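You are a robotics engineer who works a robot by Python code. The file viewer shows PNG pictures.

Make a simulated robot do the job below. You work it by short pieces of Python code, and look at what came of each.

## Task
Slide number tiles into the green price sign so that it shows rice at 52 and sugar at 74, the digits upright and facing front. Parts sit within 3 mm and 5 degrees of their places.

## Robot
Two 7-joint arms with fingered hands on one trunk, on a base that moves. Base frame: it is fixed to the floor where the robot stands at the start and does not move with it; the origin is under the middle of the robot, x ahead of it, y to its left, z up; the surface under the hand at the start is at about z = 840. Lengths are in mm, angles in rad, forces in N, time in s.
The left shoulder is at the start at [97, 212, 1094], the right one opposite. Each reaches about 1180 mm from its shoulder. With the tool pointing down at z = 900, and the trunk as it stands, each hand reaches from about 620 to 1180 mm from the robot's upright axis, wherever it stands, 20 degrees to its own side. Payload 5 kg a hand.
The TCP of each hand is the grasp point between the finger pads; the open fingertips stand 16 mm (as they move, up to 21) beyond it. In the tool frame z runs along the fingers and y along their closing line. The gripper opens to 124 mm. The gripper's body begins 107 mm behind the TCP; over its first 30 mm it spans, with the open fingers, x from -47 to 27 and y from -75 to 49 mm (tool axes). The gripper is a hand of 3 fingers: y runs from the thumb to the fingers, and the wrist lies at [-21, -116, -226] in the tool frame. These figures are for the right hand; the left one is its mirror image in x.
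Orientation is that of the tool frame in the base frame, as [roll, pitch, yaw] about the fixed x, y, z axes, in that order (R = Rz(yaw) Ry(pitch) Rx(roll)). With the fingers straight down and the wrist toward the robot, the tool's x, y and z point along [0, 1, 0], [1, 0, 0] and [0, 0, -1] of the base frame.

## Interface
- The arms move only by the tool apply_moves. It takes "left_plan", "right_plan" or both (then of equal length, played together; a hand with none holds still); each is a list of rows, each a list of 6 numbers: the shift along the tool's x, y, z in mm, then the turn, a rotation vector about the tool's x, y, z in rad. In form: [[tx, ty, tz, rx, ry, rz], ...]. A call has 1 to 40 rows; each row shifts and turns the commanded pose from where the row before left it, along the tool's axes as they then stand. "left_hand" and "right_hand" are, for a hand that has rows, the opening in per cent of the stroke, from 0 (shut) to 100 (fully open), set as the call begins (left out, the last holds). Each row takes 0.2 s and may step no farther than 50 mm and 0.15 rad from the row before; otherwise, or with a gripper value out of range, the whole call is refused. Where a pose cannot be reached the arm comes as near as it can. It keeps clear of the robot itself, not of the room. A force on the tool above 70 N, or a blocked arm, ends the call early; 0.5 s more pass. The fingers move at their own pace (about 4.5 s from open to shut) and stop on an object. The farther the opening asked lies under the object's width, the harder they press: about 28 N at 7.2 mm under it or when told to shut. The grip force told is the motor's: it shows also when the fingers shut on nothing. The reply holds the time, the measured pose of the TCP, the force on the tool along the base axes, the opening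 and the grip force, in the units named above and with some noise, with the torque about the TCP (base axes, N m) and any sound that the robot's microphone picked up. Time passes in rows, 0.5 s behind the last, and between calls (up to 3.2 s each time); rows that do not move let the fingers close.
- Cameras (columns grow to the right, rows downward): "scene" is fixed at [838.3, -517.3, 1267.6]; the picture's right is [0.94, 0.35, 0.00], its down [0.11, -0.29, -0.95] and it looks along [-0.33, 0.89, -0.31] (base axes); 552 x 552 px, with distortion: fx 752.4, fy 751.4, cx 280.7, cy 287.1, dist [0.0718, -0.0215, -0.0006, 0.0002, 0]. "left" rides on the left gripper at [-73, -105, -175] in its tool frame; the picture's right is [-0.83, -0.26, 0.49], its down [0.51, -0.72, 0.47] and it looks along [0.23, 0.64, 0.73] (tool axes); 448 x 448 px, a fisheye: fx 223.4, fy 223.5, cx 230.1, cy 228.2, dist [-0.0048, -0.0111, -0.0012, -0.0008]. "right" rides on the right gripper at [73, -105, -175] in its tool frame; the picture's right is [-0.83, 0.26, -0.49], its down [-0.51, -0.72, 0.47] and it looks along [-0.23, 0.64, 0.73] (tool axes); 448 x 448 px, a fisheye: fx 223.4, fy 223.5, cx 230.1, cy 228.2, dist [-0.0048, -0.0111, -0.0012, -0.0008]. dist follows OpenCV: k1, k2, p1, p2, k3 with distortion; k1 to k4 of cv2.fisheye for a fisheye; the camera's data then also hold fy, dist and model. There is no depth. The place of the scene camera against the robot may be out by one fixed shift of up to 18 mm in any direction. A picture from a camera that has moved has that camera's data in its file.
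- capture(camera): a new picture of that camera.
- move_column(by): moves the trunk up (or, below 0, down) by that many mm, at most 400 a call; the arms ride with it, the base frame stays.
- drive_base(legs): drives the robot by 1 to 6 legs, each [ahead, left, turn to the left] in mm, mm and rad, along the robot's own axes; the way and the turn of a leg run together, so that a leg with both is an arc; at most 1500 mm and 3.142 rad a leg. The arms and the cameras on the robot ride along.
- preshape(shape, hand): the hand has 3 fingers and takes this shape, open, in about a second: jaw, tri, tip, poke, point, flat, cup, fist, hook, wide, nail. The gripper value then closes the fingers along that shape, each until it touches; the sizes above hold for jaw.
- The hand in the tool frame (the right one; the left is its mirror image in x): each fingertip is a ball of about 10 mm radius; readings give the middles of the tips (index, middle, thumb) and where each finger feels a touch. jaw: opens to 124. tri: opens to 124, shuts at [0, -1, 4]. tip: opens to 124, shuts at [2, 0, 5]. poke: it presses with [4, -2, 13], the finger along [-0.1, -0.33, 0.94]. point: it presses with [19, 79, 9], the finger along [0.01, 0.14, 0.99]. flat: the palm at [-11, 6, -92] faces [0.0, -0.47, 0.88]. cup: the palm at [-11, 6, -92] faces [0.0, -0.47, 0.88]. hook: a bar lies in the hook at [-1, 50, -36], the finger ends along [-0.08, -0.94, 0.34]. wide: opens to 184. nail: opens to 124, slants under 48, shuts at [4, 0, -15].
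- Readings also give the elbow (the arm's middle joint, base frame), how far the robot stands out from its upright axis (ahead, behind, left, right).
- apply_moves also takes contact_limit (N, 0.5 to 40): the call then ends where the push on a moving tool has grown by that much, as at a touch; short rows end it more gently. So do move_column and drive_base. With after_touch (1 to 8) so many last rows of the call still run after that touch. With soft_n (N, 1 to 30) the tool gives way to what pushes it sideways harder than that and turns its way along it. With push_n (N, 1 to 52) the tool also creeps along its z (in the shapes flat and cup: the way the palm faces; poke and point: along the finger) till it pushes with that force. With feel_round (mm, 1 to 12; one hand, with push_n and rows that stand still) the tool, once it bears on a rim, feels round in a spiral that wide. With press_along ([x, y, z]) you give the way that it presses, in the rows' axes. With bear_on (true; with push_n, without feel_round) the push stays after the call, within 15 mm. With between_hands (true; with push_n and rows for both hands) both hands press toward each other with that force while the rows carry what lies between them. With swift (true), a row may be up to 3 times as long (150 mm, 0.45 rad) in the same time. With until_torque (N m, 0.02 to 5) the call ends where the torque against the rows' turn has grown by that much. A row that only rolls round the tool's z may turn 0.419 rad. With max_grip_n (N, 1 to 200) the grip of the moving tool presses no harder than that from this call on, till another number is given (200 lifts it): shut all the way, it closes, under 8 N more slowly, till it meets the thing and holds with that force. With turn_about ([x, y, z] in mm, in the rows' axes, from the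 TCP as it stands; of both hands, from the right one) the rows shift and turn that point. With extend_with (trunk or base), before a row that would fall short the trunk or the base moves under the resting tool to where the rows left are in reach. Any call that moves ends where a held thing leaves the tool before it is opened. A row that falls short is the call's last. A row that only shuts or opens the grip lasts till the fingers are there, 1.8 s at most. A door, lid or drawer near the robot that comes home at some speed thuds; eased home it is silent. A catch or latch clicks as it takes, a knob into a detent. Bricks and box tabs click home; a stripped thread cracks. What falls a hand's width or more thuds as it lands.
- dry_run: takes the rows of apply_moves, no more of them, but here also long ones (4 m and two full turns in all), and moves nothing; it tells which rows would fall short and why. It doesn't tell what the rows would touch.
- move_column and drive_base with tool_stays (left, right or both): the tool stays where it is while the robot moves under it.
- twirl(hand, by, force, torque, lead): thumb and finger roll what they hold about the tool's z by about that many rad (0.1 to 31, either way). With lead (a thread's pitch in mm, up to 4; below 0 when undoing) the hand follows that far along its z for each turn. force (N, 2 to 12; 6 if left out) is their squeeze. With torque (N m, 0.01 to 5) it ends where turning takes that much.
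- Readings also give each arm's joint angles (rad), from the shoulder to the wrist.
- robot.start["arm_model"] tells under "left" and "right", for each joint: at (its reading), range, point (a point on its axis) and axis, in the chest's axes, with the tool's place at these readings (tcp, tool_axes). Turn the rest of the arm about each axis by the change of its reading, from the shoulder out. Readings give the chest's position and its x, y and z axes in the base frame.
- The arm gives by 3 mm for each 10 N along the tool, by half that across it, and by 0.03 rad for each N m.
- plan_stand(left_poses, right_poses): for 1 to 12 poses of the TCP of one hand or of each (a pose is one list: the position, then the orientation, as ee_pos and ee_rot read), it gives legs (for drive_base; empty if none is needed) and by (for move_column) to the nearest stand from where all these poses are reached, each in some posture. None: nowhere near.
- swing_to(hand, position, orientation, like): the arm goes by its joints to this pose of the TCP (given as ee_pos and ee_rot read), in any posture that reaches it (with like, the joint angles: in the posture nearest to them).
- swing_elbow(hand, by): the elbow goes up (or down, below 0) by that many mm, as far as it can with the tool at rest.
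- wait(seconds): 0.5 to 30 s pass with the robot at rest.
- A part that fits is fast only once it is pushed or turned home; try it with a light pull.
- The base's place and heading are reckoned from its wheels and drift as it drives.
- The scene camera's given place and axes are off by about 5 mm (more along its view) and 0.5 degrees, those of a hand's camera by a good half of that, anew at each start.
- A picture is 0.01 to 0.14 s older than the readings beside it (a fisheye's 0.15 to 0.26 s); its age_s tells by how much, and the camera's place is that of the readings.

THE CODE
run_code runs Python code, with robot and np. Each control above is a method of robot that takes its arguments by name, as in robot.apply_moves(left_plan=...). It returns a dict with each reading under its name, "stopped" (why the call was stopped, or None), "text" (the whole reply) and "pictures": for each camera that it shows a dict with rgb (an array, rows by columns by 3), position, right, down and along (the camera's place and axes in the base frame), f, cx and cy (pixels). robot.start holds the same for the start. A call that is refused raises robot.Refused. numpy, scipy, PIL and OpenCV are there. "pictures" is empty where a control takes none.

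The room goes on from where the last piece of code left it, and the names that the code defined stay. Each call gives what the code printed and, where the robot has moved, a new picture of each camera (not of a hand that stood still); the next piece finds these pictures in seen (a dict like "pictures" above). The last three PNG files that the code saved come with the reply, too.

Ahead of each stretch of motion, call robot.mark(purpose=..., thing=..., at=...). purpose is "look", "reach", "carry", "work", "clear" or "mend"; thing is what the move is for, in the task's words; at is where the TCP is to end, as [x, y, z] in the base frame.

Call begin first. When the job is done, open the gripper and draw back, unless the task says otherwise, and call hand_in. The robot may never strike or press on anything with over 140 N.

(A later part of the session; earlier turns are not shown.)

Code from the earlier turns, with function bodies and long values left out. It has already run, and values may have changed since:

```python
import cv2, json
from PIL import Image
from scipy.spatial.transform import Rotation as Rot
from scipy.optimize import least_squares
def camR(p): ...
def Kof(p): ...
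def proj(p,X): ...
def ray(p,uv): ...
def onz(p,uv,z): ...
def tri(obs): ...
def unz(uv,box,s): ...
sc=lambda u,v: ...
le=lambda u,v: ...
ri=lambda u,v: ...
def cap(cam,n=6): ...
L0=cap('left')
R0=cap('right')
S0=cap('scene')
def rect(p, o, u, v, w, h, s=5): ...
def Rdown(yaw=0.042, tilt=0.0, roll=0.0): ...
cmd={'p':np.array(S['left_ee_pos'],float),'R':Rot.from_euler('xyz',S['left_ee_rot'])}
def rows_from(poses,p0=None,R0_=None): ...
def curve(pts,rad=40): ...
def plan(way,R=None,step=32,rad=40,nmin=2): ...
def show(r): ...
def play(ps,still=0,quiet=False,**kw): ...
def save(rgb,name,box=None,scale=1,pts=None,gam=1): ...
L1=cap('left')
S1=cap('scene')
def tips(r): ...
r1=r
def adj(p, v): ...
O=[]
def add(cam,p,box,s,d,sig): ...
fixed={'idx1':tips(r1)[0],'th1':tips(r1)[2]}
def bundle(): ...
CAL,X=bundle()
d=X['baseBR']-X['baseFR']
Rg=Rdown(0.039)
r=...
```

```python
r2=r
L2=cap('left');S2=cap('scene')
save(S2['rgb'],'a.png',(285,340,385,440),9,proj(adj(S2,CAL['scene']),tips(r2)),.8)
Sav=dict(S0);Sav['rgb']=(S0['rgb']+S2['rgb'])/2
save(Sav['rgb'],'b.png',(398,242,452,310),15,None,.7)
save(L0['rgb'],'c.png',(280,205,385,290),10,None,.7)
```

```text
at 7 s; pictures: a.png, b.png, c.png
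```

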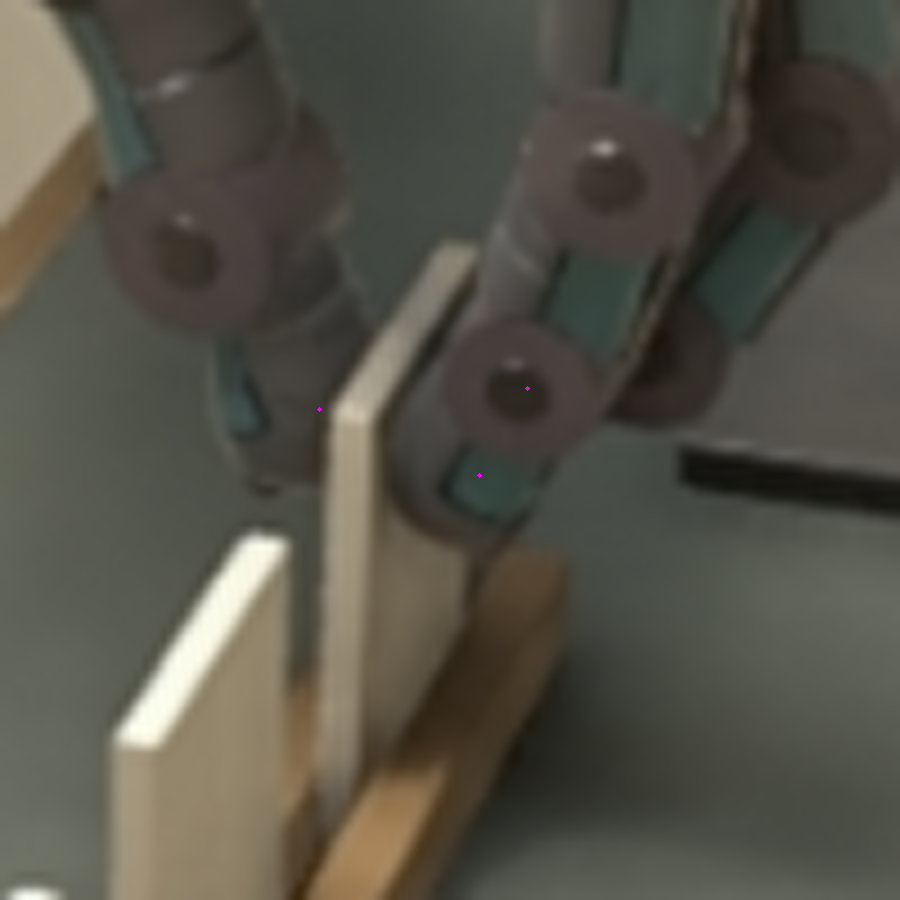

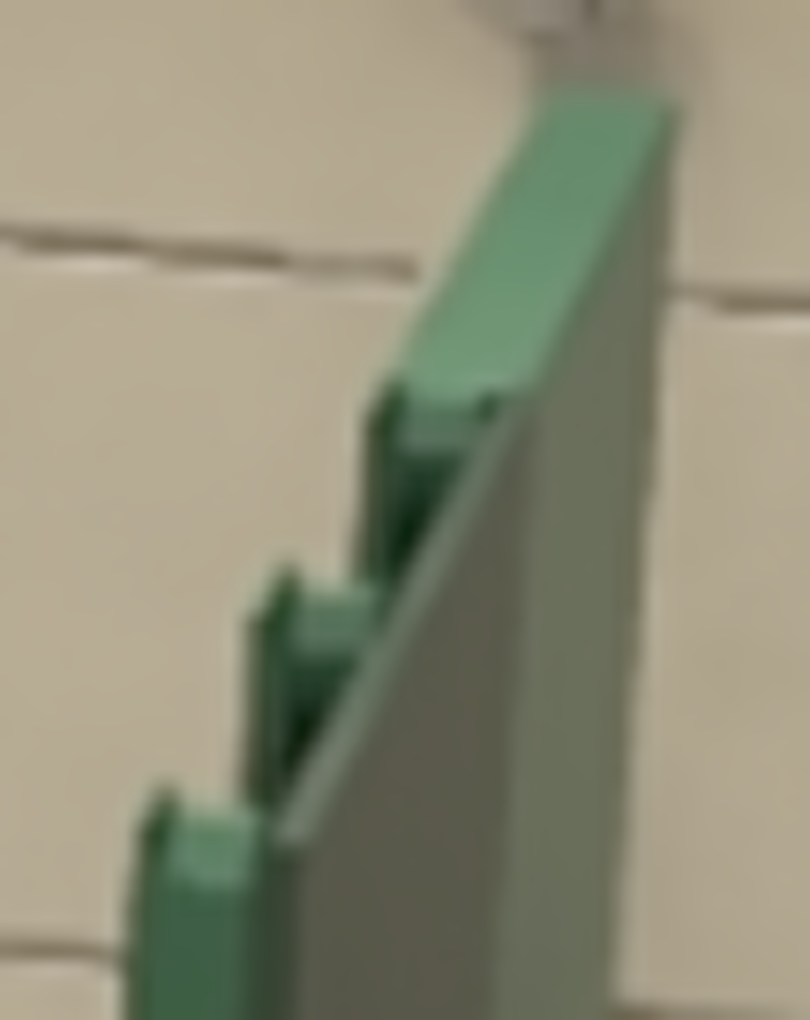

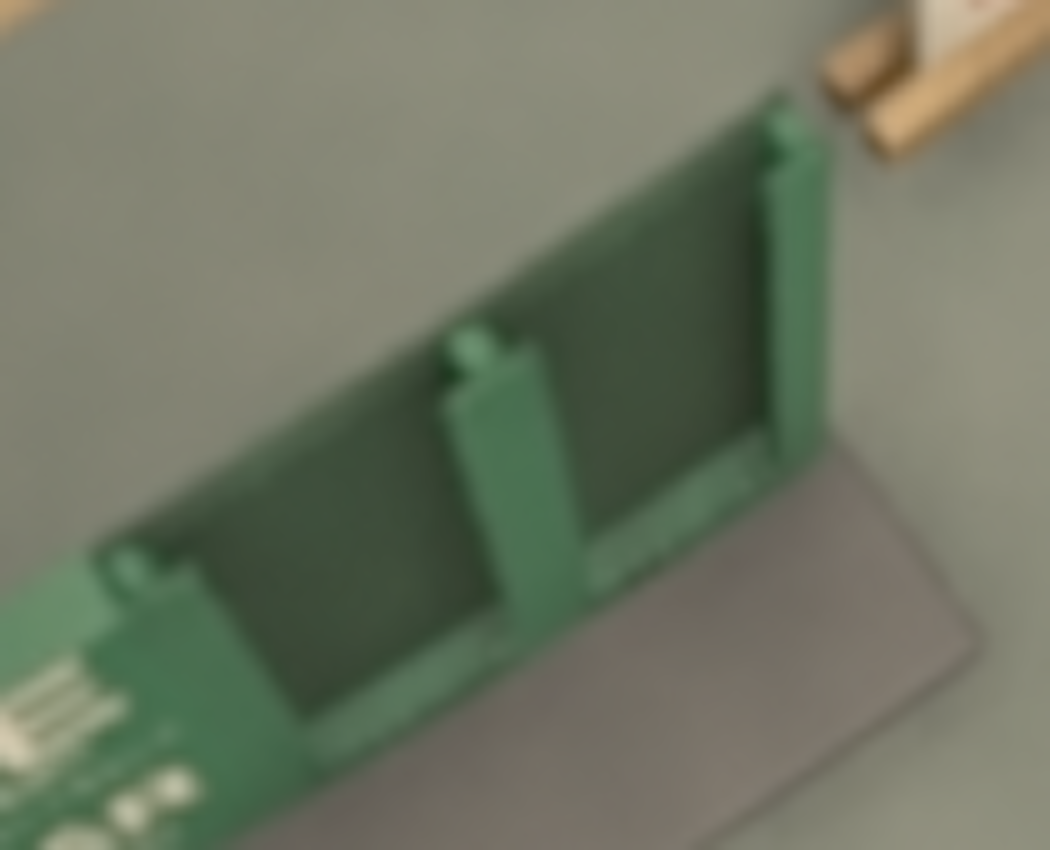

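```python
add('scene',Sav,(398,242),15,{'dR':(215,820),'dM':(337,592),'dL':(445,400),'mlR':(255,615),'mlL':(287,565),'rlL':(163,788),'rlR':(145,825),'llR':(372,415),'bwR':(293,838),'farF':(543,92),'farB':(680,99)},.5)
add('left',L0,(280,205),10,{'dR':(790,120),'dM':(472,343),'dL':(127,567),'mlR':(537,345),'mlL':(445,402),'rlL':(765,175),'rlR':(825,140),'llR':(192,567),'bwR':(777,92),'baseFR':(982,638)},.5)
add('left',L0,(220,120),4.5,{'farF':(74,806),'farB':(62,778)},.8)
CAL,X=bundle()
for c,v in CAL.items(): print(c,v[:3],np.degrees(v[3:]).round(2).tolist())
for n,v in X.items(): print(n,v)
```

```text
rms 0.4778042752715279
scene [-1.2  4.9  7. ] [-0.15, -0.32, 0.13]
left [-0.4 -0.2 -0.2] [-0.27, 0.2, 0.4]
right [ 0.6  1.5 -2.4] [-0.3, -0.11, -0.01]
1L [740.3 144.8 910.9]
1R [742.4  95.9 910.8]
2L [623.5  57.8 911.1]
2R [625.3   8.9 910.8]
3L [620.5 140.4 911. ]
3R [622.4  91.2 910.8]
4L [737.4 227.  911. ]
4R [738.7 177.7 910.8]
5L [743.5  62.  911.1]
5R [745.6  13.4 910.9]
7L [617.  223.7 910.9]
7R [619.3 173.2 910.8]
baseBR [739.1 290.9 856.7]
baseFL [621.5 522.2 856.8]
baseFR [630.9 286.2 857.1]
bwR [690.3 295.7 978.4]
dL [679.9 415.5 977.6]
dM [682.1 356.  978.7]
dR [684.5 296.9 978.8]
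farB [682.2 518.2 977.4]
farF [670.  516.8 977.4]
llR [675.  407.3 978. ]
mlL [676.6 363.8 978.1]
mlR [676.9 348.2 978.5]
rackFR [614.4  -8.8 862.8]
rlL [679.1 305.  978.2]
rlR [679.4 294.5 978.5]
at 7 s; pictures: none, as the robot has not moved
```

```python
robot.mark(purpose='carry',thing='number tile 7',at=[682,383.5,998])
r=play(plan([(619.3,197,1052),(682.3,383.5,1043)],Rg,step=28,rad=90),still=1)
r3=r
L3=cap('left');S3=cap('scene')
save(S3['rgb'],'a.png',(380,200,470,310),9,proj(adj(S3,CAL['scene']),tips(r3)),.8)
save(L3['rgb'],'b.png',(195,210,345,350),7,None,.8)
```

```text
clock: 10.3
left_ee_pos: [684.2, 382.7, 1043.5]
left_ee_rot: [-3.141, 0.001, 1.611]
left_force: [0.0, 0.6, -0.3]
left_ft_torque: [-0.04, 0.02, -0.01]
left_gripper_width: 2.3
left_gripper_force: 9.5
left_shape: jaw
left_fingertips: [[-8.0, 8.8, 5.1], [15.5, 9.8, 4.5], [-1.0, -12.5, 3.5]]
left_touch: [[-7.4, 1.2, 4.9], [15.2, 1.8, 3.6], [-1.7, -3.8, 2.7]]
left_joint angles: [1.869, 1.246, -0.777, 2.061, 1.248, -1.583, 0.731]
left_elbow: [273.3, 656.7, 1061.4]
left joints allow a turn about the tool's z of: [3.491, -1.92]
trunk travel left (down, up): [-283.0, 280.0]
robot x, y, heading: [0.3, 2.8, -0.003]
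stands out: [868.0, 296.0, 749.0, 489.0]
chest position: [80.7, 1.1, 1105.1]
chest axes: [[0.8114, -0.0001, -0.5845], [0.0, 1.0, -0.0002], [0.5845, 0.0001, 0.8114]]
cmd [ 682.3  383.5 1043. ]
at 10 s; pictures: scene, left, a.png, b.png
```

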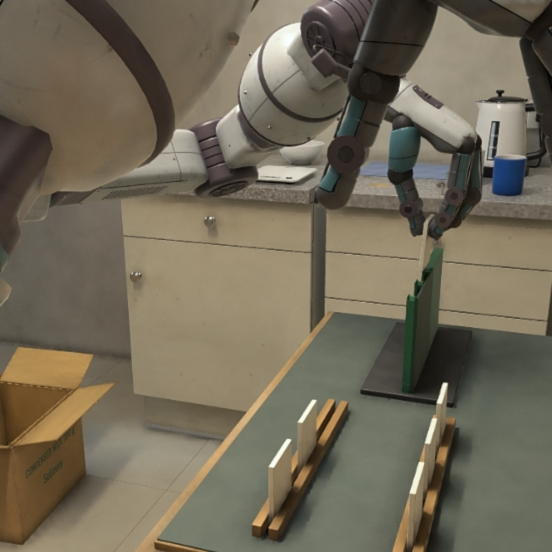

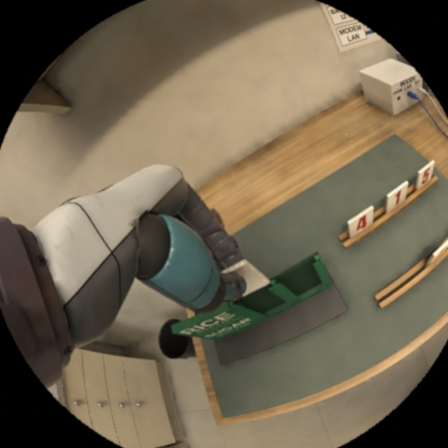

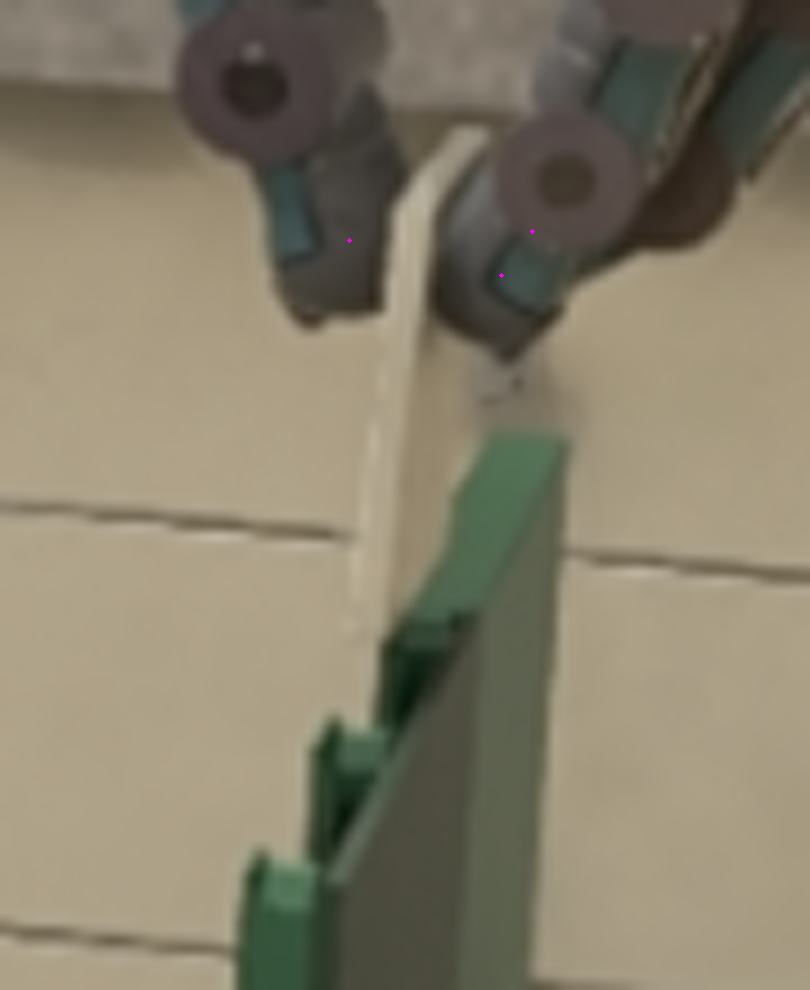

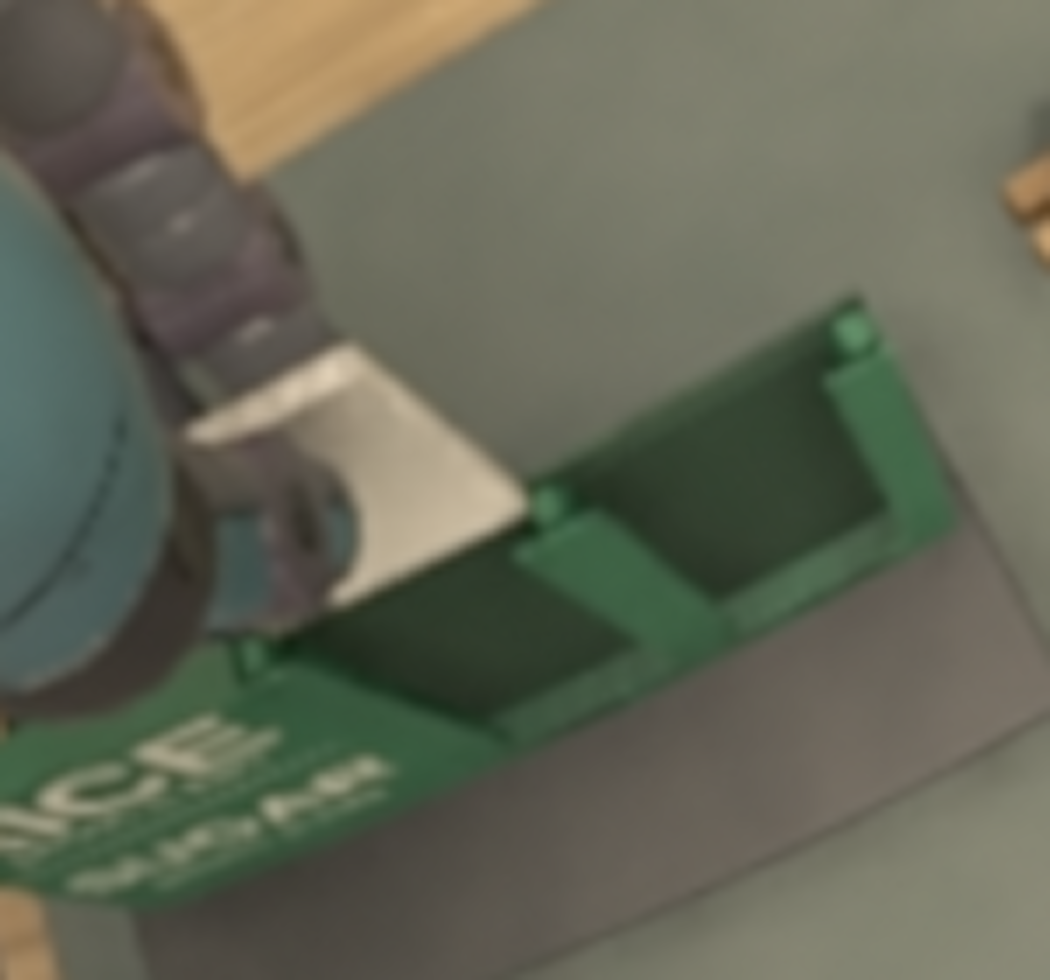

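```python
add('left',L3,(195,210),7,{'dR':(853,332),'dM':(549,503),'dL':(253,658),'mlR':(603,510),'mlL':(516,556),'rlL':(826,380),'rlR':(888,349),'llR':(293,663),'bwR':(857,293)},.4)
CAL,X=bundle()
for c,v in CAL.items(): print(c,v[:3],np.degrees(v[3:]).round(2).tolist())
for n in 'dL dM dR llR mlL mlR rlL rlR bwR farF farB'.split(): print(n,X[n])
s3,l3=adj(S3,CAL['scene']),adj(L3,CAL['left'])
for n,a,b in [('TRF',(395,210),(357,382)),('TRB',(428,212),(347,342)),('BRF',(347,632),(530,508))]:
    print(n,tri([(s3,unz(a,(380,200),9)),(l3,unz(b,(195,210),7))]))
D=S3['rgb']/S3['rgb'][250:290,340:390].mean((0,1))-S2['rgb']/S2['rgb'][225:260,480:530].mean((0,1))*S3['rgb'][225:260,480:530].mean((0,1))/S3['rgb'][250:290,340:390].mean((0,1))
save(128+D*600,'a.png',(380,200,470,310),9)
```

```text
rms 0.8080191196249781
scene [-0.8 10.8  9.2] [0.28, -0.4, -0.11]
left [-0.1 -1.3  1.2] [-0.59, 0.21, 0.46]
right [ 0.6  1.7 -2.4] [-0.24, -0.25, -0.04]
dL [677.8 416.7 979.4]
dM [680.4 357.6 979.9]
dR [682.8 300.3 979.2]
llR [673.2 409.  980. ]
mlL [674.7 365.9 979.3]
mlR [675.2 349.8 979.6]
rlL [677.6 307.8 978.9]
rlR [677.6 296.9 978.9]
bwR [688.7 297.4 978.9]
farF [668.3 515.5 980.4]
farB [680.4 516.9 980.4]
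TRF (array([ 678.8,  360.5, 1050.1]), [1.1521102869685156, 1.1521102869684623])
TRB (array([ 683.8,  359.7, 1050.7]), [0.5743715040896901, 0.5743715040896598])
BRF (array([676.4, 358.7, 992.8]), [0.8797056032711764, 0.8797056032712962])
at 10 s; pictures: a.png
```

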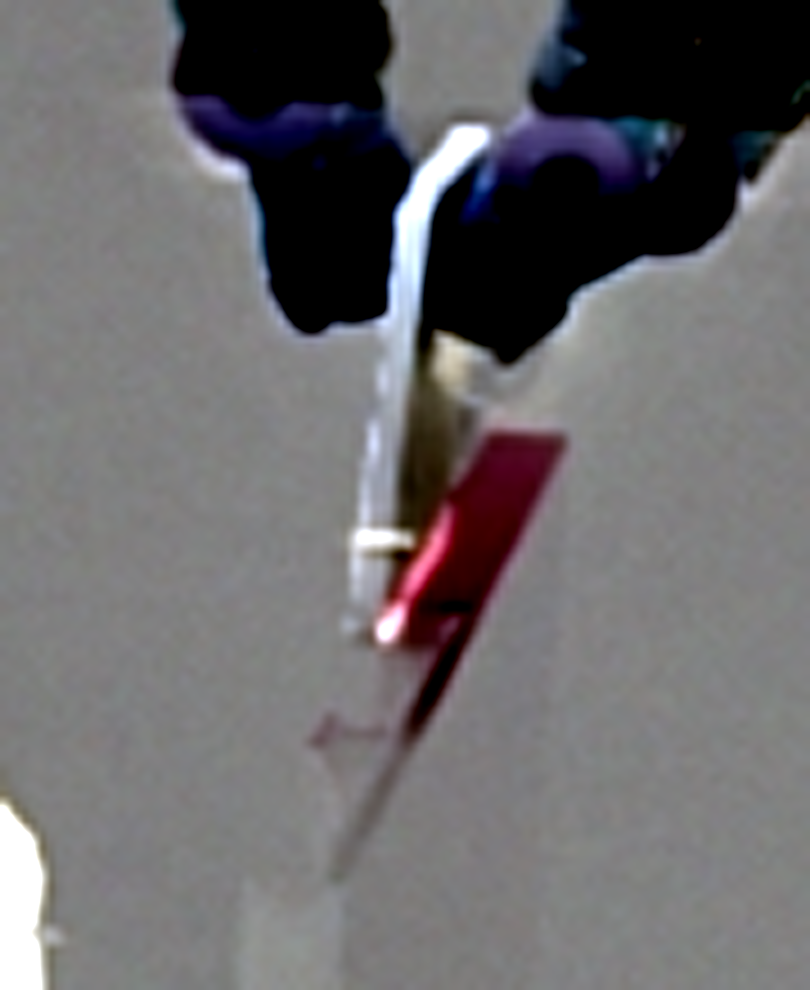

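```python
save(L3['rgb'],'a.png',(298,150,448,330),6,None,.8)
save(L3['rgb'],'b.png',(165,250,355,375),6,None,.8)
save(L2['rgb'],'c.png',(195,105,415,315),5,None,.9)
```

```text
at 10 s; pictures: a.png, b.png, c.png
```

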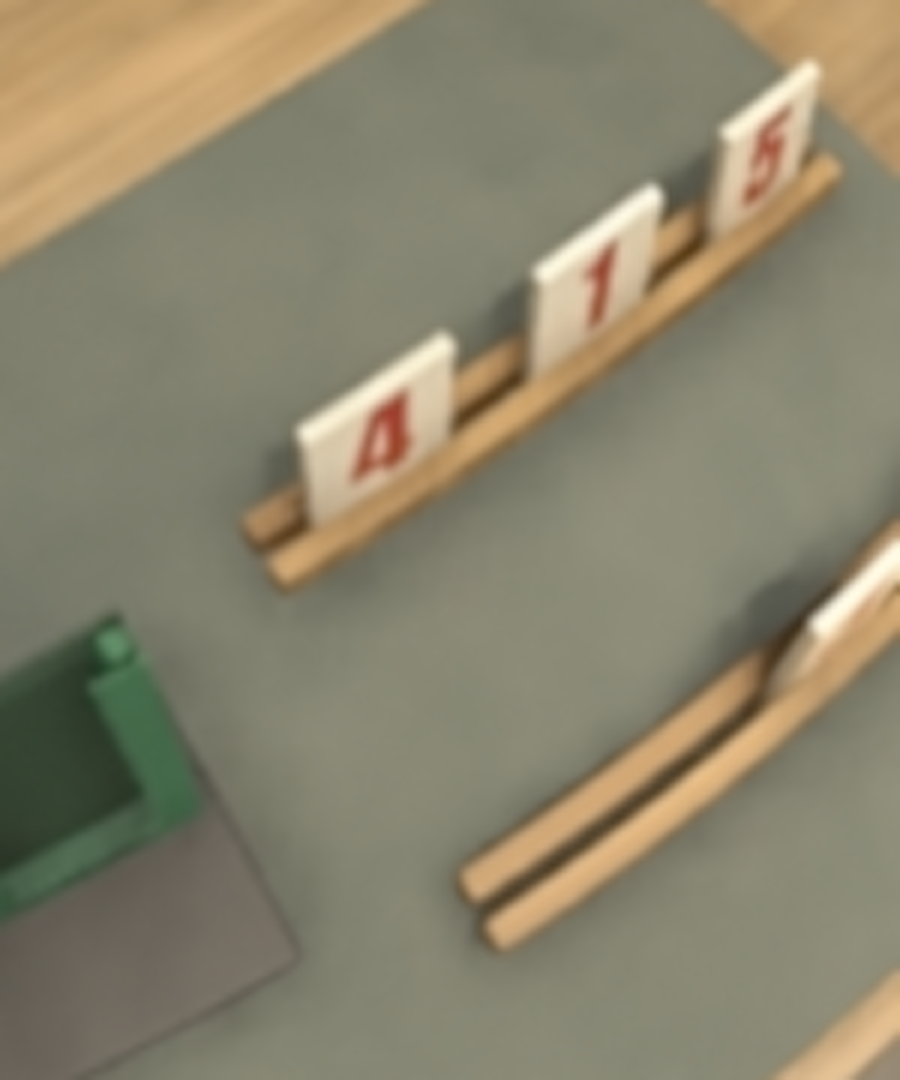

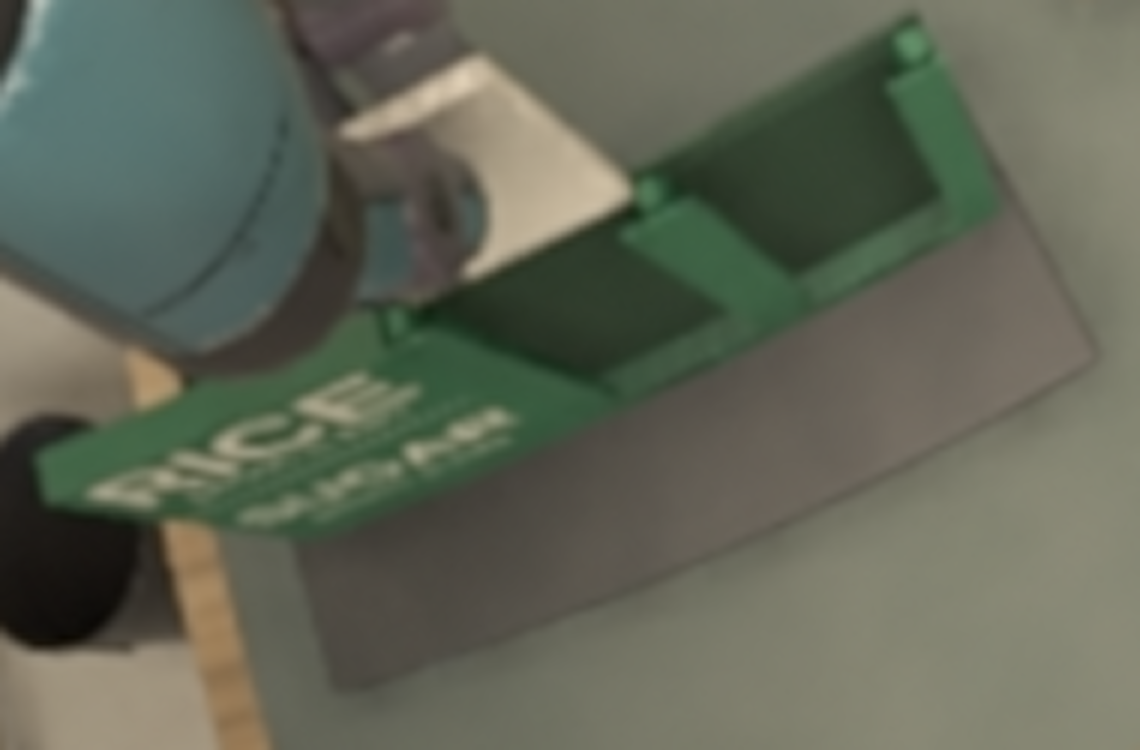

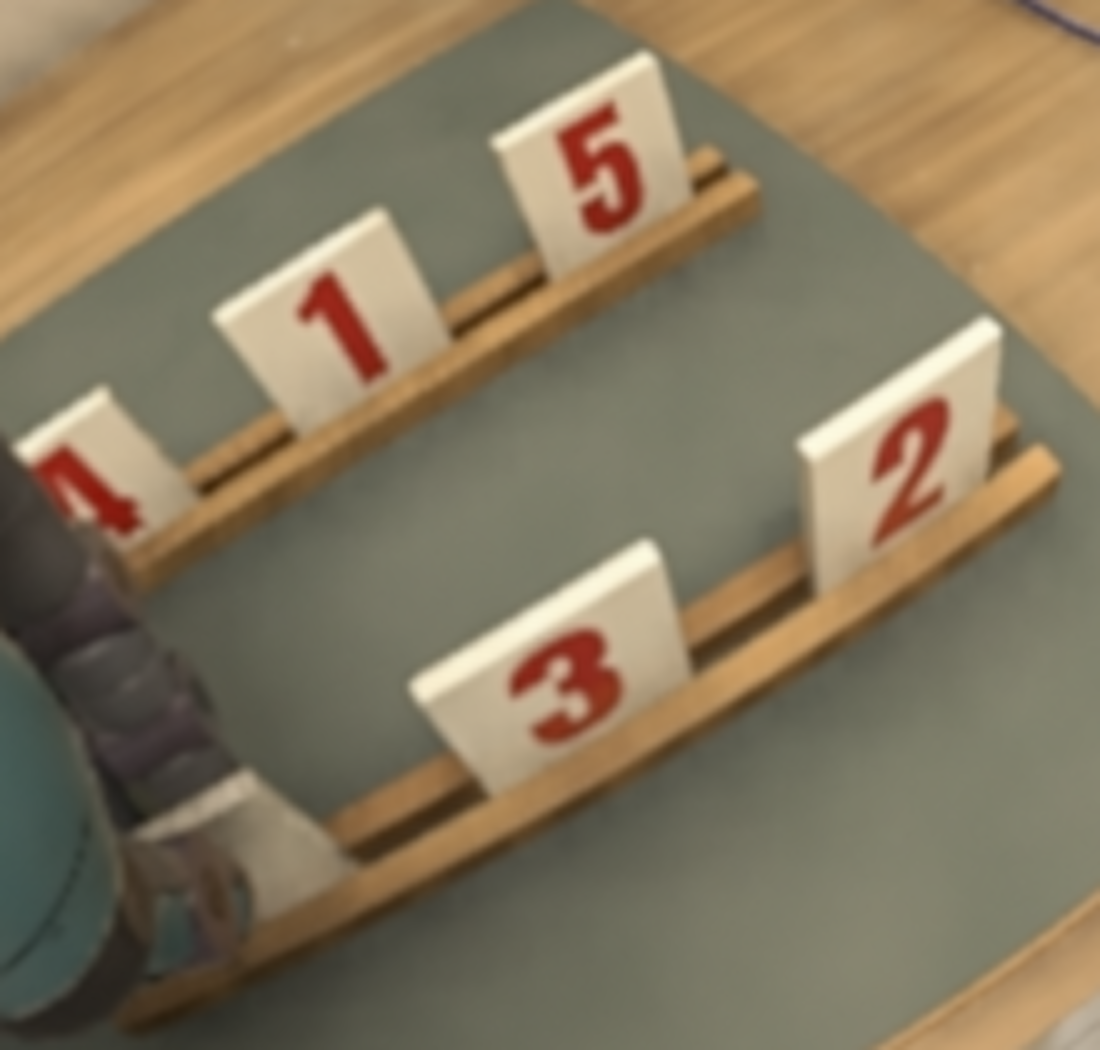

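```python
add('left',L3,(298,150),6,{'4L':(302,433),'4R':(449,337),'1L':(535,273),'1R':(657,189),'5L':(724,131),'5R':(814,65),'3L':(815,628),'baseFR':(299,955)},.5)
add('left',L3,(165,250),6,{'baseFL':(334,692),'farF':(46,503),'farB':(32,452)},.5)
add('left',L2,(195,105),5,{'5L':(495,143),'5R':(650,54),'1L':(216,317),'1R':(384,211),'4R':(106,389),'3L':(415,690),'3R':(653,545),'2L':(804,448),'2R':(994,322),'rackFR':(1061,467)},.35)
def bundle():
    names=sorted({o[0] for o in O}-set(fixed))
    X0=np.array([tri([(o[2],o[3]) for o in O if o[0]==n])[0] for n in names])
    ci={'scene':0,'left':1,'right':2}
    ids=[]
    for o in O:
        if o[1]=='left' and id(o[2]) not in ids: ids.append(id(o[2]))
    pri=np.r_[[10,10,12],[.008]*3,[2]*3,[.005]*3,[2.5]*3,[.006]*3,([1.]*3+[.002]*3)*len(ids)];m=len(pri)
    def v(x,c,p):
        w=x[6*ci[c]:6*ci[c]+6]
        if c=='left': k=18+6*ids.index(id(p)); w=w+x[k:k+6]
        return w
    def f(x):
        X=dict(zip(names,x[m:].reshape(-1,3)));X.update(fixed);res=[x[:m]/pri];cache={}
        for n,c,p,uv,sg in O:
            if id(p) not in cache: cache[id(p)]=adj(p,v(x,c,p))
            res.append((proj(cache[id(p)],X[n])[0]-uv)/sg)
        zs=np.array([X[t+e][2] for t in '732415' for e in 'LR']);res.append((zs-zs.mean())/.3)
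        zs=np.array([X[t][2] for t in 'dL dM dR llR mlL mlR rlL rlR bwR farF farB'.split()]);res.append((zs-zs.mean())/.4)
        return np.concatenate(res)
    s=least_squares(f,np.r_[np.zeros(m),X0.ravel()],x_scale=np.r_[pri,np.ones(X0.size)])
    print('rms',np.sqrt(np.mean(s.fun**2)))
    PV={id(o[2]):v(s.x,o[1],o[2]) for o in O}
    for i,k in enumerate(ids):
        p=[o[2] for o in O if id(o[2])==k][0];w=s.x[18+6*i:24+6*i];print('pic',p['position'],camR(p).T@w[:3],np.degrees(camR(p).T@w[3:]).round(2).tolist())
    return {c:s.x[6*i:6*i+6] for c,i in ci.items()},dict(zip(names,s.x[m:].reshape(-1,3))),PV
CAL,X,PV=bundle()
for c,v in CAL.items(): print(c,v[:3],np.degrees(v[3:]).round(2).tolist())
for n in X: print(n,X[n])
s3,l3=adj(S3,CAL['scene']),adj(L3,PV[id(L3)])
for n,a,b in [('TRF',(395,210),(357,382)),('TRB',(428,212),(347,342)),('BRF',(347,632),(530,508))]:
    print(n,tri([(s3,unz(a,(380,200),9)),(l3,unz(b,(195,210),7))]))
```

```text
rms 0.49505957765799297
pic [ 520.1  120.7 1129.6] [-0.1  0.   0.1] [-0.01, -0.03, 0.07]
pic [ 540.3  393.2 1272.4] [-0.4  0.3  0. ] [0.09, 0.07, -0.06]
pic [ 581.1  305.8 1216.3] [ 0.5 -1.5  0.5] [-0.13, 0.03, -0.06]
pic [ 518.5  117.6 1078.4] [ 0.2  1.2 -0.4] [0.04, -0.0, 0.04]
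scene [1.  6.5 6.9] [-0.04, -0.5, -0.04]
left [-0.6 -0.5  0. ] [-0.36, 0.27, 0.16]
right [ 1.3  1.3 -2.9] [-0.16, -0.18, -0.1]
1L [740.4 145.3 911. ]
1R [742.6  96.1 910.9]
2L [624.1  57.5 911.2]
2R [626.1   8.3 911. ]
3L [620.5 140.2 911.1]
3R [622.8  91.  910.8]
4L [737.1 227.7 911.1]
4R [738.6 178.2 911. ]
5L [744.   62.4 911.2]
5R [746.2  13.4 911. ]
7L [616.7 223.7 911. ]
7R [619.3 173.  910.9]
baseBR [738.6 291.1 857.4]
baseFL [620.3 522.4 857.9]
baseFR [630.5 286.5 857.4]
bwR [689.6 295.2 978.7]
dL [678.4 415.5 978.5]
dM [681.3 356.  978.8]
dR [683.7 298.1 978.8]
farB [681.1 517.8 978.7]
farF [668.3 516.2 978.6]
llR [673.9 407.8 978.7]
mlL [675.5 364.3 978.6]
mlR [676.  348.1 978.7]
rackFR [615.4  -9.3 862.9]
rlL [678.4 305.7 978.6]
rlR [678.4 294.7 978.7]
TRF (array([ 679.7,  358.9, 1049.8]), [1.183593177815417, 1.1835931778152062])
TRB (array([ 684.6,  358. , 1050.4]), [0.581585970281073, 0.5815859702808176])
BRF (array([677.2, 356.4, 992.5]), [0.9753885726153274, 0.975388572615398])
at 10 s; pictures: none, as the robot has not moved
```

```python
YAW=0.043
Rs=Rot.from_euler('z',YAW)
W,H,T=49.5,58.,5.
def corner(n): # origin: bottom centre; x back, y left, z up
    return np.array([T/2*(1 if n[2]=='B' else -1),W/2*(1 if n[1]=='L' else -1),H if n[0]=='T' else 0])
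def fit_tile(pts,edges,x0):
    def w(x,n): return x[:3]+(Rs*Rot.from_rotvec(x[3:])).apply(corner(n))
    def f(x):
        res=[x[3:]/0.06]
        for p,n,uv in pts: res.append((proj(p,w(x,n))[0]-uv)/.4)
        for p,a,b,uv in edges:
            q=proj(p,[w(x,a),w(x,b)]);d=q[1]-q[0];d/=np.linalg.norm(d);e=np.array(uv)-q[0]
            res.append([(d[0]*e[1]-d[1]*e[0])/.4])
        return np.concatenate(res)
    s=least_squares(f,np.r_[x0,0,0,0],x_scale=[1,1,1,.02,.02,.02])
    print('bottom centre',s.x[:3],'rot deg',np.degrees(s.x[3:]),'rms',np.sqrt(np.mean(s.fun**2)).round(2))
    return s.x,np.array([w(s.x,a+b+c) for a in 'TB' for b in 'LR' for c in 'FB'])
bs,bl=(380,200),(195,210)
pts=[(s3,n,unz(uv,bs,9)) for n,uv in dict(TLF=(457,123),TLB=(490,127),TRF=(395,210),TRB=(428,212),BRF=(346,638),BRB=(383,642),BLB=(450,548)).items()]
pts+=[(l3,n,unz(uv,bl,7)) for n,uv in dict(TRB=(347,343),TRF=(359,378),BRF=(529,508)).items()]
ed=[(l3,'BRF','BLF',unz(uv,bl,7)) for uv in [(340,603),(280,633)]]+[(l3,'TRB','TLB',unz((190,433),bl,7))]
tx,cs=fit_tile(pts,ed,[680,383,992])
save(S3['rgb'],'a.png',(380,200,470,310),9,proj(s3,cs),.8)
save(L3['rgb'],'b.png',(195,210,345,350),7,proj(l3,np.r_[cs,[X[n] for n in 'dL dM dR llR mlL mlR rlL'.split()]]),.8)
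```

```text
bottom centre [679.1 382.4 992. ] rot deg [-0.3  2.4 -1.3] rms 1.96
at 10 s; pictures: a.png, b.png
```

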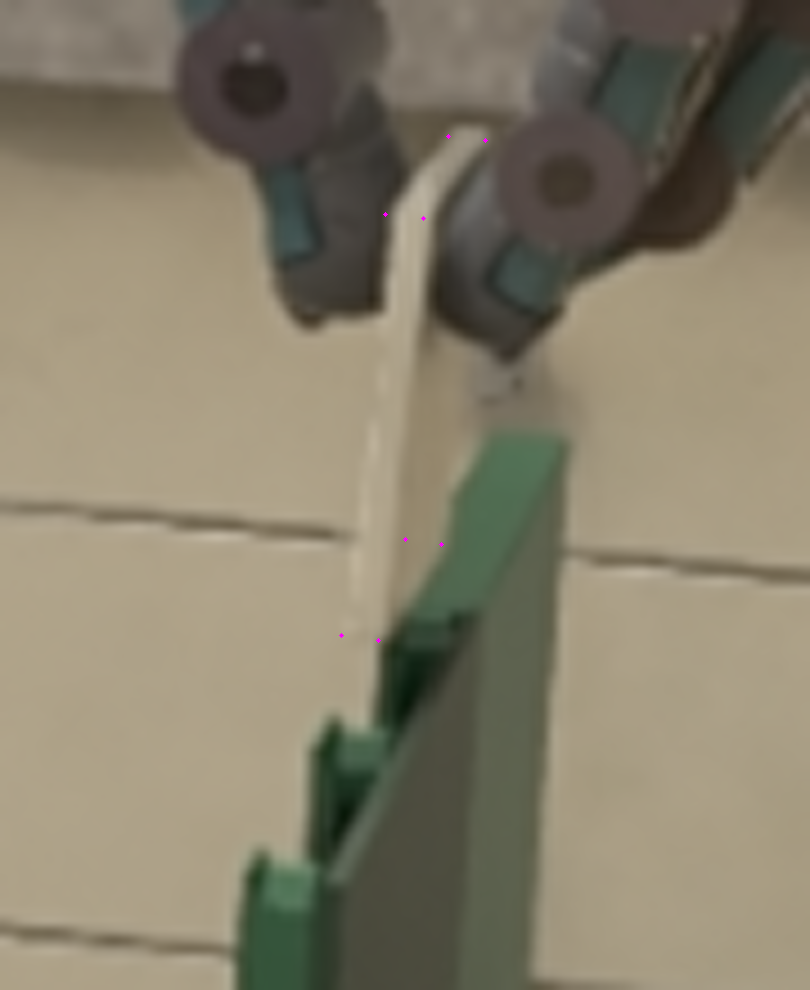

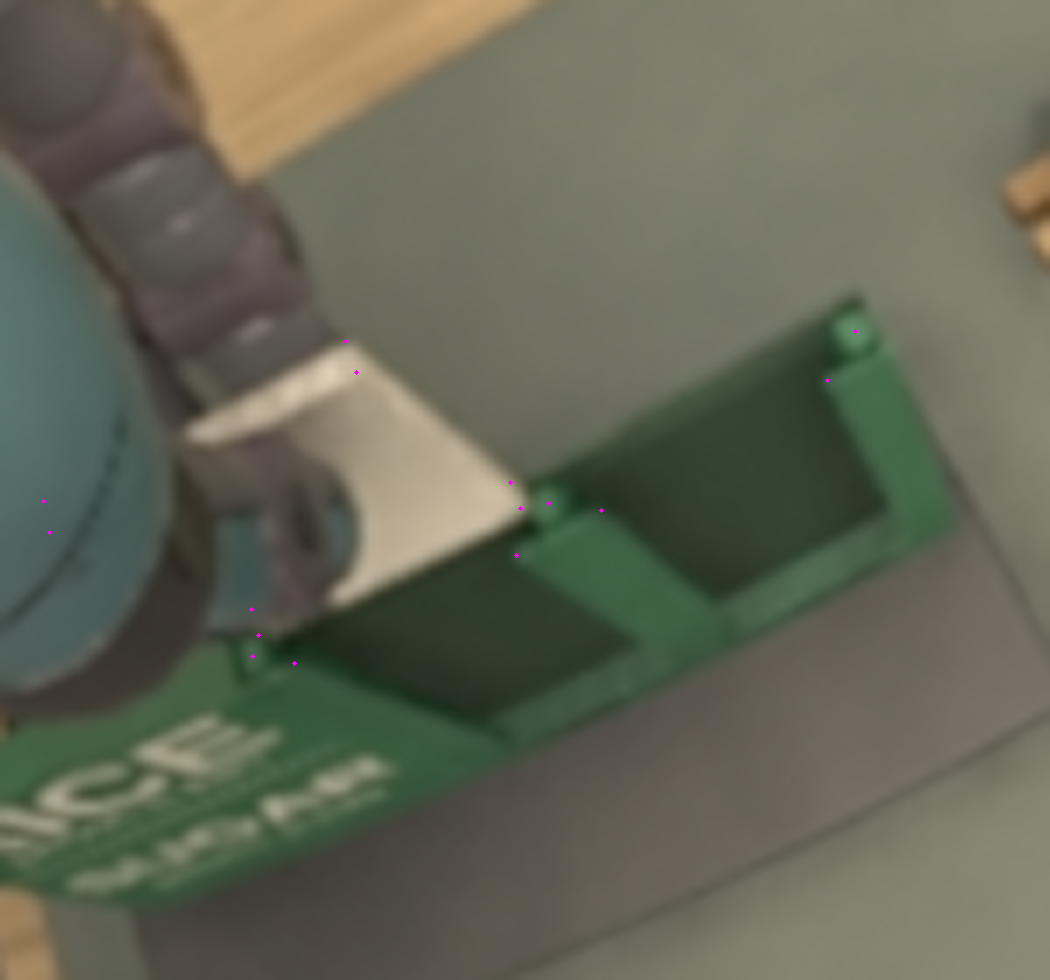

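```python
CH={'L':np.array([679.9,385.9]),'R':np.array([682.5,326.9])}
def align(b,rot,tgt):
    # b: tile bottom centre now, rot: its rotvec in the sign's axes; returns new command
    Q=Rs*Rot.from_rotvec(-np.array(rot))*Rs.inv()
    return np.array(tgt)+Q.apply(cmd['p']-np.array(b)),Q*cmd['R']
p,R=align([679.5,382.2,992],np.radians([-0.3,2.4,-1.0]),[*CH['L'],981.5])
print(p)
r=play(plan([p],R,step=5),still=1)
r4=r
L4=cap('left');S4=cap('scene')
def ideal(ch,z):
    return np.array([np.r_[CH[ch],z]+Rs.apply(corner(a+b+c)) for a in 'TB' for b in 'LR' for c in 'FB'])
s4,l4=adj(S4,CAL['scene']),adj(L4,PV[id(L3)])
SG=np.array([X[n] for n in 'dL dM dR llR mlL mlR rlL'.split()])
save(S4['rgb'],'a.png',(380,200,470,310),9,proj(s4,ideal('L',981.5)),.8)
save(L4['rgb'],'b.png',(195,210,345,350),7,proj(l4,np.r_[ideal('L',981.5),SG]),.8)
```

```text
[ 680.6  386.9 1032.6]
clock: 11.2
left_ee_pos: [681.7, 385.9, 1034.5]
left_ee_rot: [3.098, -0.006, 1.63]
left_force: [-1.1, -0.3, -0.8]
left_ft_torque: [0.0, -0.03, 0.01]
left_gripper_width: 2.3
left_gripper_force: 9.7
left_shape: jaw
left_fingertips: [[-8.0, 8.8, 5.1], [15.5, 9.8, 4.5], [-1.0, -12.5, 3.5]]
left_touch: [[-7.5, 1.2, 4.5], [15.0, 1.9, 4.4], [-0.3, -4.8, 3.0]]
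left_joint angles: [1.836, 1.281, -0.775, 2.103, 1.206, -1.532, 0.763]
left_elbow: [256.7, 662.9, 1064.7]
left joints allow a turn about the tool's z of: [3.665, -2.269]
trunk travel left (down, up): [-283.0, 280.0]
robot x, y, heading: [0.3, 2.8, -0.003]
stands out: [868.0, 296.0, 754.0, 489.0]
chest position: [80.7, 0.9, 1105.1]
chest axes: [[0.8114, 0.0, -0.5845], [0.0, 1.0, 0.0], [0.5845, 0.0, 0.8114]]
cmd [ 680.6  386.9 1032.6]
at 11 s; pictures: scene, left, a.png, b.png
```

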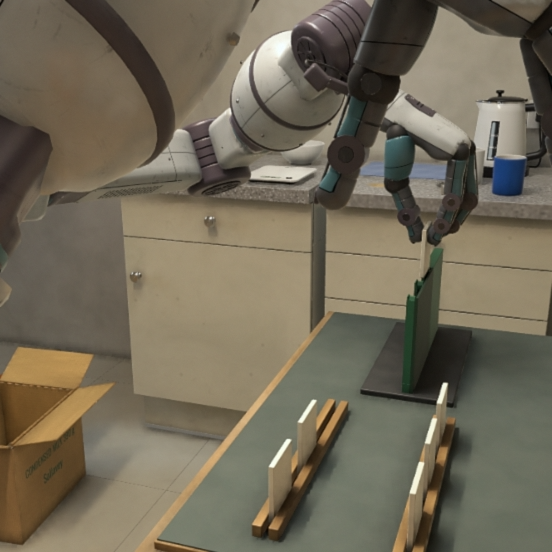

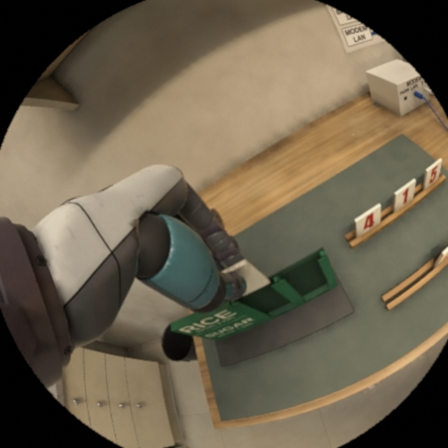

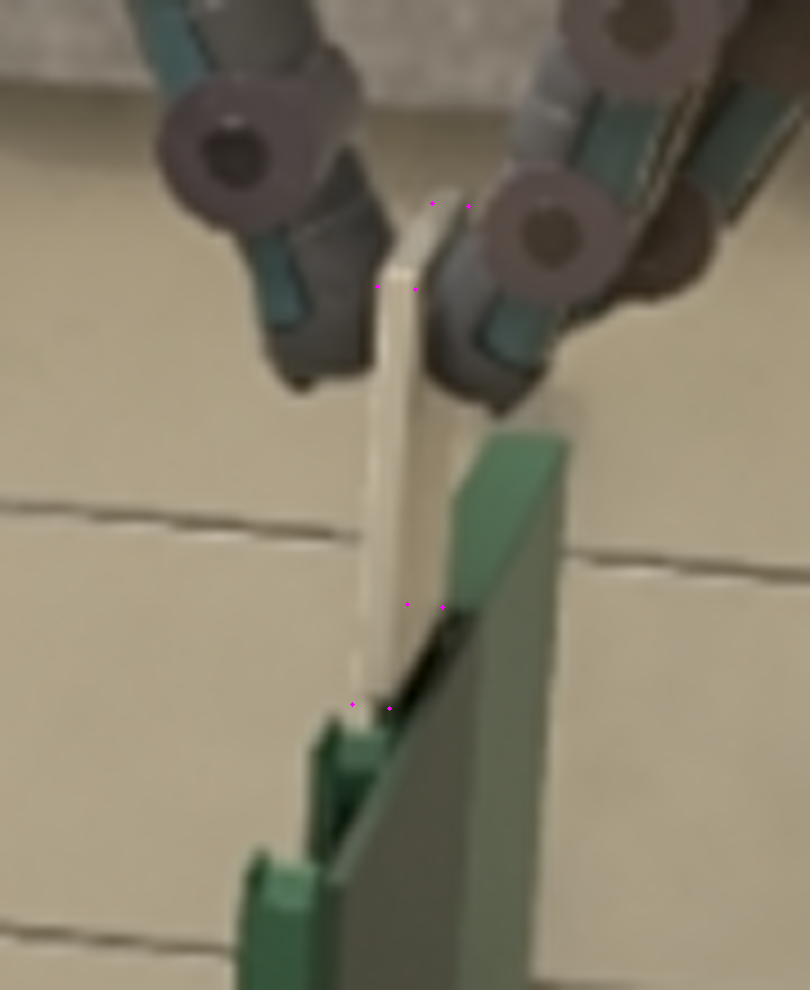

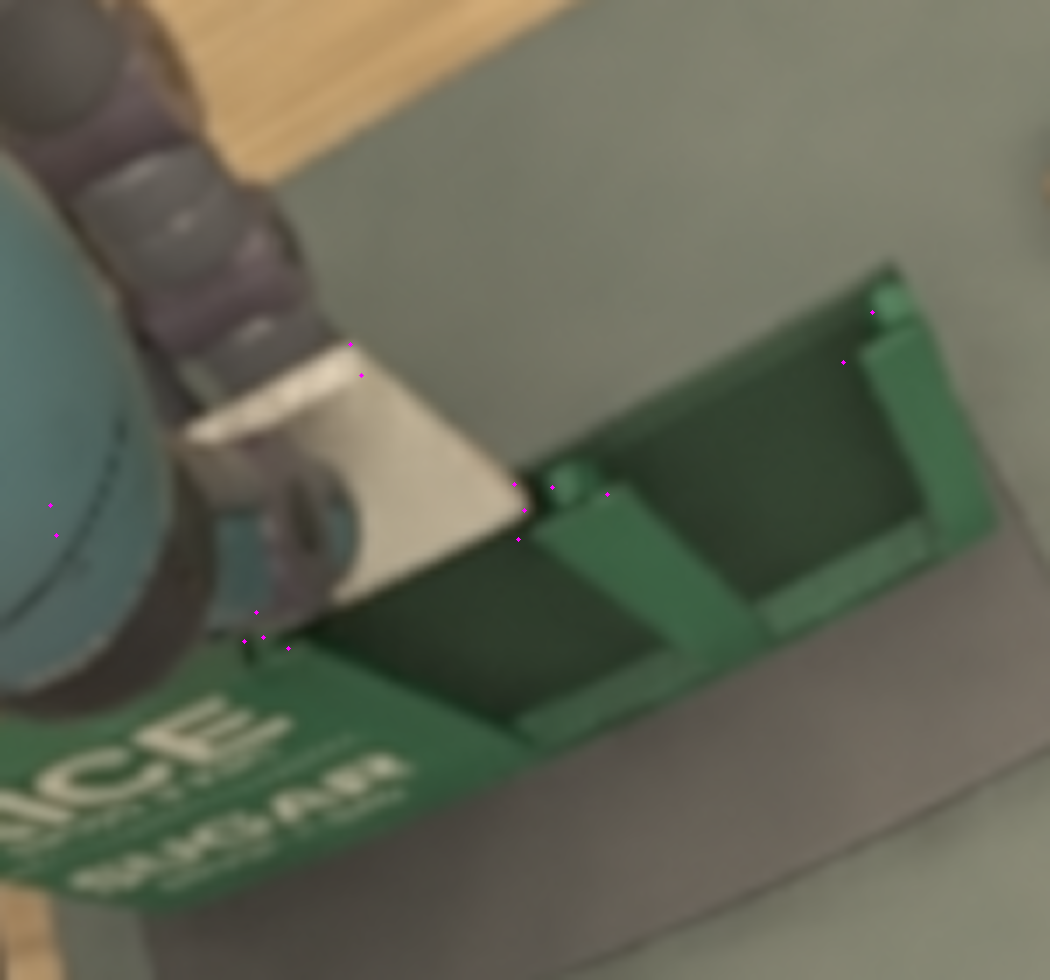

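```python
def locate(p,d,box,s):
    pri=np.r_[[2]*3,[.004]*3]
    def f(x):
        q=adj(p,CAL['left']+x)
        return np.concatenate([x/pri]+[(proj(q,X[n])[0]-unz(uv,box,s))/.4 for n,uv in d.items()])
    so=least_squares(f,np.zeros(6),x_scale=pri)
    print('cam',camR(p).T@so.x[:3],np.degrees(camR(p).T@so.x[3:]).round(2).tolist(),np.sqrt(np.mean(so.fun**2)).round(2))
    return adj(p,CAL['left']+so.x)
l4=locate(L4,dict(dR=(890,303),dM=(568,483),mlR=(626,484),mlL=(535,535),rlL=(861,350),rlR=(922,320),llR=(305,645),bwR=(893,258)),bl,7)
pts=[(s4,n,unz(uv,bs,9)) for n,uv in dict(TRF=(383,268),TRB=(418,270),BRB=(392,700),BLB=(449,602)).items()]
pts+=[(l4,n,unz(uv,bl,7)) for n,uv in dict(TRB=(347,343),TRF=(359,378),BRF=(529,508)).items()]
ed=[(l4,'BRF','BLF',unz(uv,bl,7)) for uv in [(340,603),(280,633)]]+[(l4,'TRB','TLB',unz((190,433),bl,7))]
tx,cs=fit_tile(pts,ed,[680,383,992])
for rr,LL in((r1,L1),(r2,L2),(r3,L3),(r4,L4)):
    Ri=Rot.from_euler('xyz',rr['left_ee_rot']).inv()
    print(Ri.apply(LL['position']-rr['left_ee_pos']),LL['position'],LL['r']['pictures']['left']['position'],rr['pictures']['left']['position'] if rr['pictures'] else None)
```

```text
cam [ 0.8  0.8 -0.7] [0.15, -0.01, -0.17] 0.7
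bottom centre [679.8 387.6 982.1] rot deg [-1.2 -0.2 -0.1] rms 0.8
[ -71.7 -103.7 -174.5] [ 520.1  120.7 1129.6] [ 520.1  120.7 1129.6] None
[ -74.2 -105.6 -175.1] [ 518.5  117.6 1078.4] [ 518.5  117.6 1078.4] None
[ -72.9 -106.2 -172.7] [ 581.1  305.8 1216.3] [ 581.1  305.8 1216.3] None
[ -72.5 -104.8 -173.2] [ 574.   305.9 1202.5] [ 574.   305.9 1202.5] None
at 11 s; pictures: none, as the robot has not moved
```

```python
p0=cmd['p'].copy()
ps=[(p0+[0,-1.,-2.5],cmd['R'])]+[(p0+[0,-1.,-z],cmd['R']) for z in (6,11,16,21,26,31,35)]
r=play(ps,contact_limit=3.5)
L5=cap('left',3);S5=cap('scene',3)
save(S5['rgb'],'a.png',(380,200,470,310),9,None,.8)
save(L5['rgb'],'b.png',(195,190,375,350),6,None,.8)
```

```text
clock: 13.5
left_ee_pos: [681.9, 384.1, 997.8]
left_ee_rot: [3.098, -0.006, 1.629]
left_force: [0.2, -1.8, 0.1]
left_ft_torque: [-0.03, -0.04, -0.01]
left_gripper_width: 2.3
left_gripper_force: 10.7
left_shape: jaw
left_fingertips: [[-8.0, 8.8, 5.1], [15.5, 9.8, 4.5], [-1.0, -12.5, 3.5]]
left_touch: [[-7.8, 1.5, 4.9], [15.2, 1.9, 3.7], [-1.0, -3.7, 3.3]]
left_joint angles: [1.77, 1.309, -0.789, 2.131, 1.169, -1.464, 0.785]
left_elbow: [241.0, 667.5, 1056.5]
left joints allow a turn about the tool's z of: [3.665, -2.269]
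trunk travel left (down, up): [-283.0, 280.0]
robot x, y, heading: [0.3, 2.8, -0.003]
stands out: [868.0, 296.0, 757.0, 490.0]
chest position: [80.8, 0.7, 1105.1]
chest axes: [[0.8113, 0.0001, -0.5846], [0.0, 1.0, 0.0002], [0.5846, -0.0002, 0.8113]]
cmd [680.6 385.9 997.6]
at 13 s; pictures: scene, left, a.png, b.png
```

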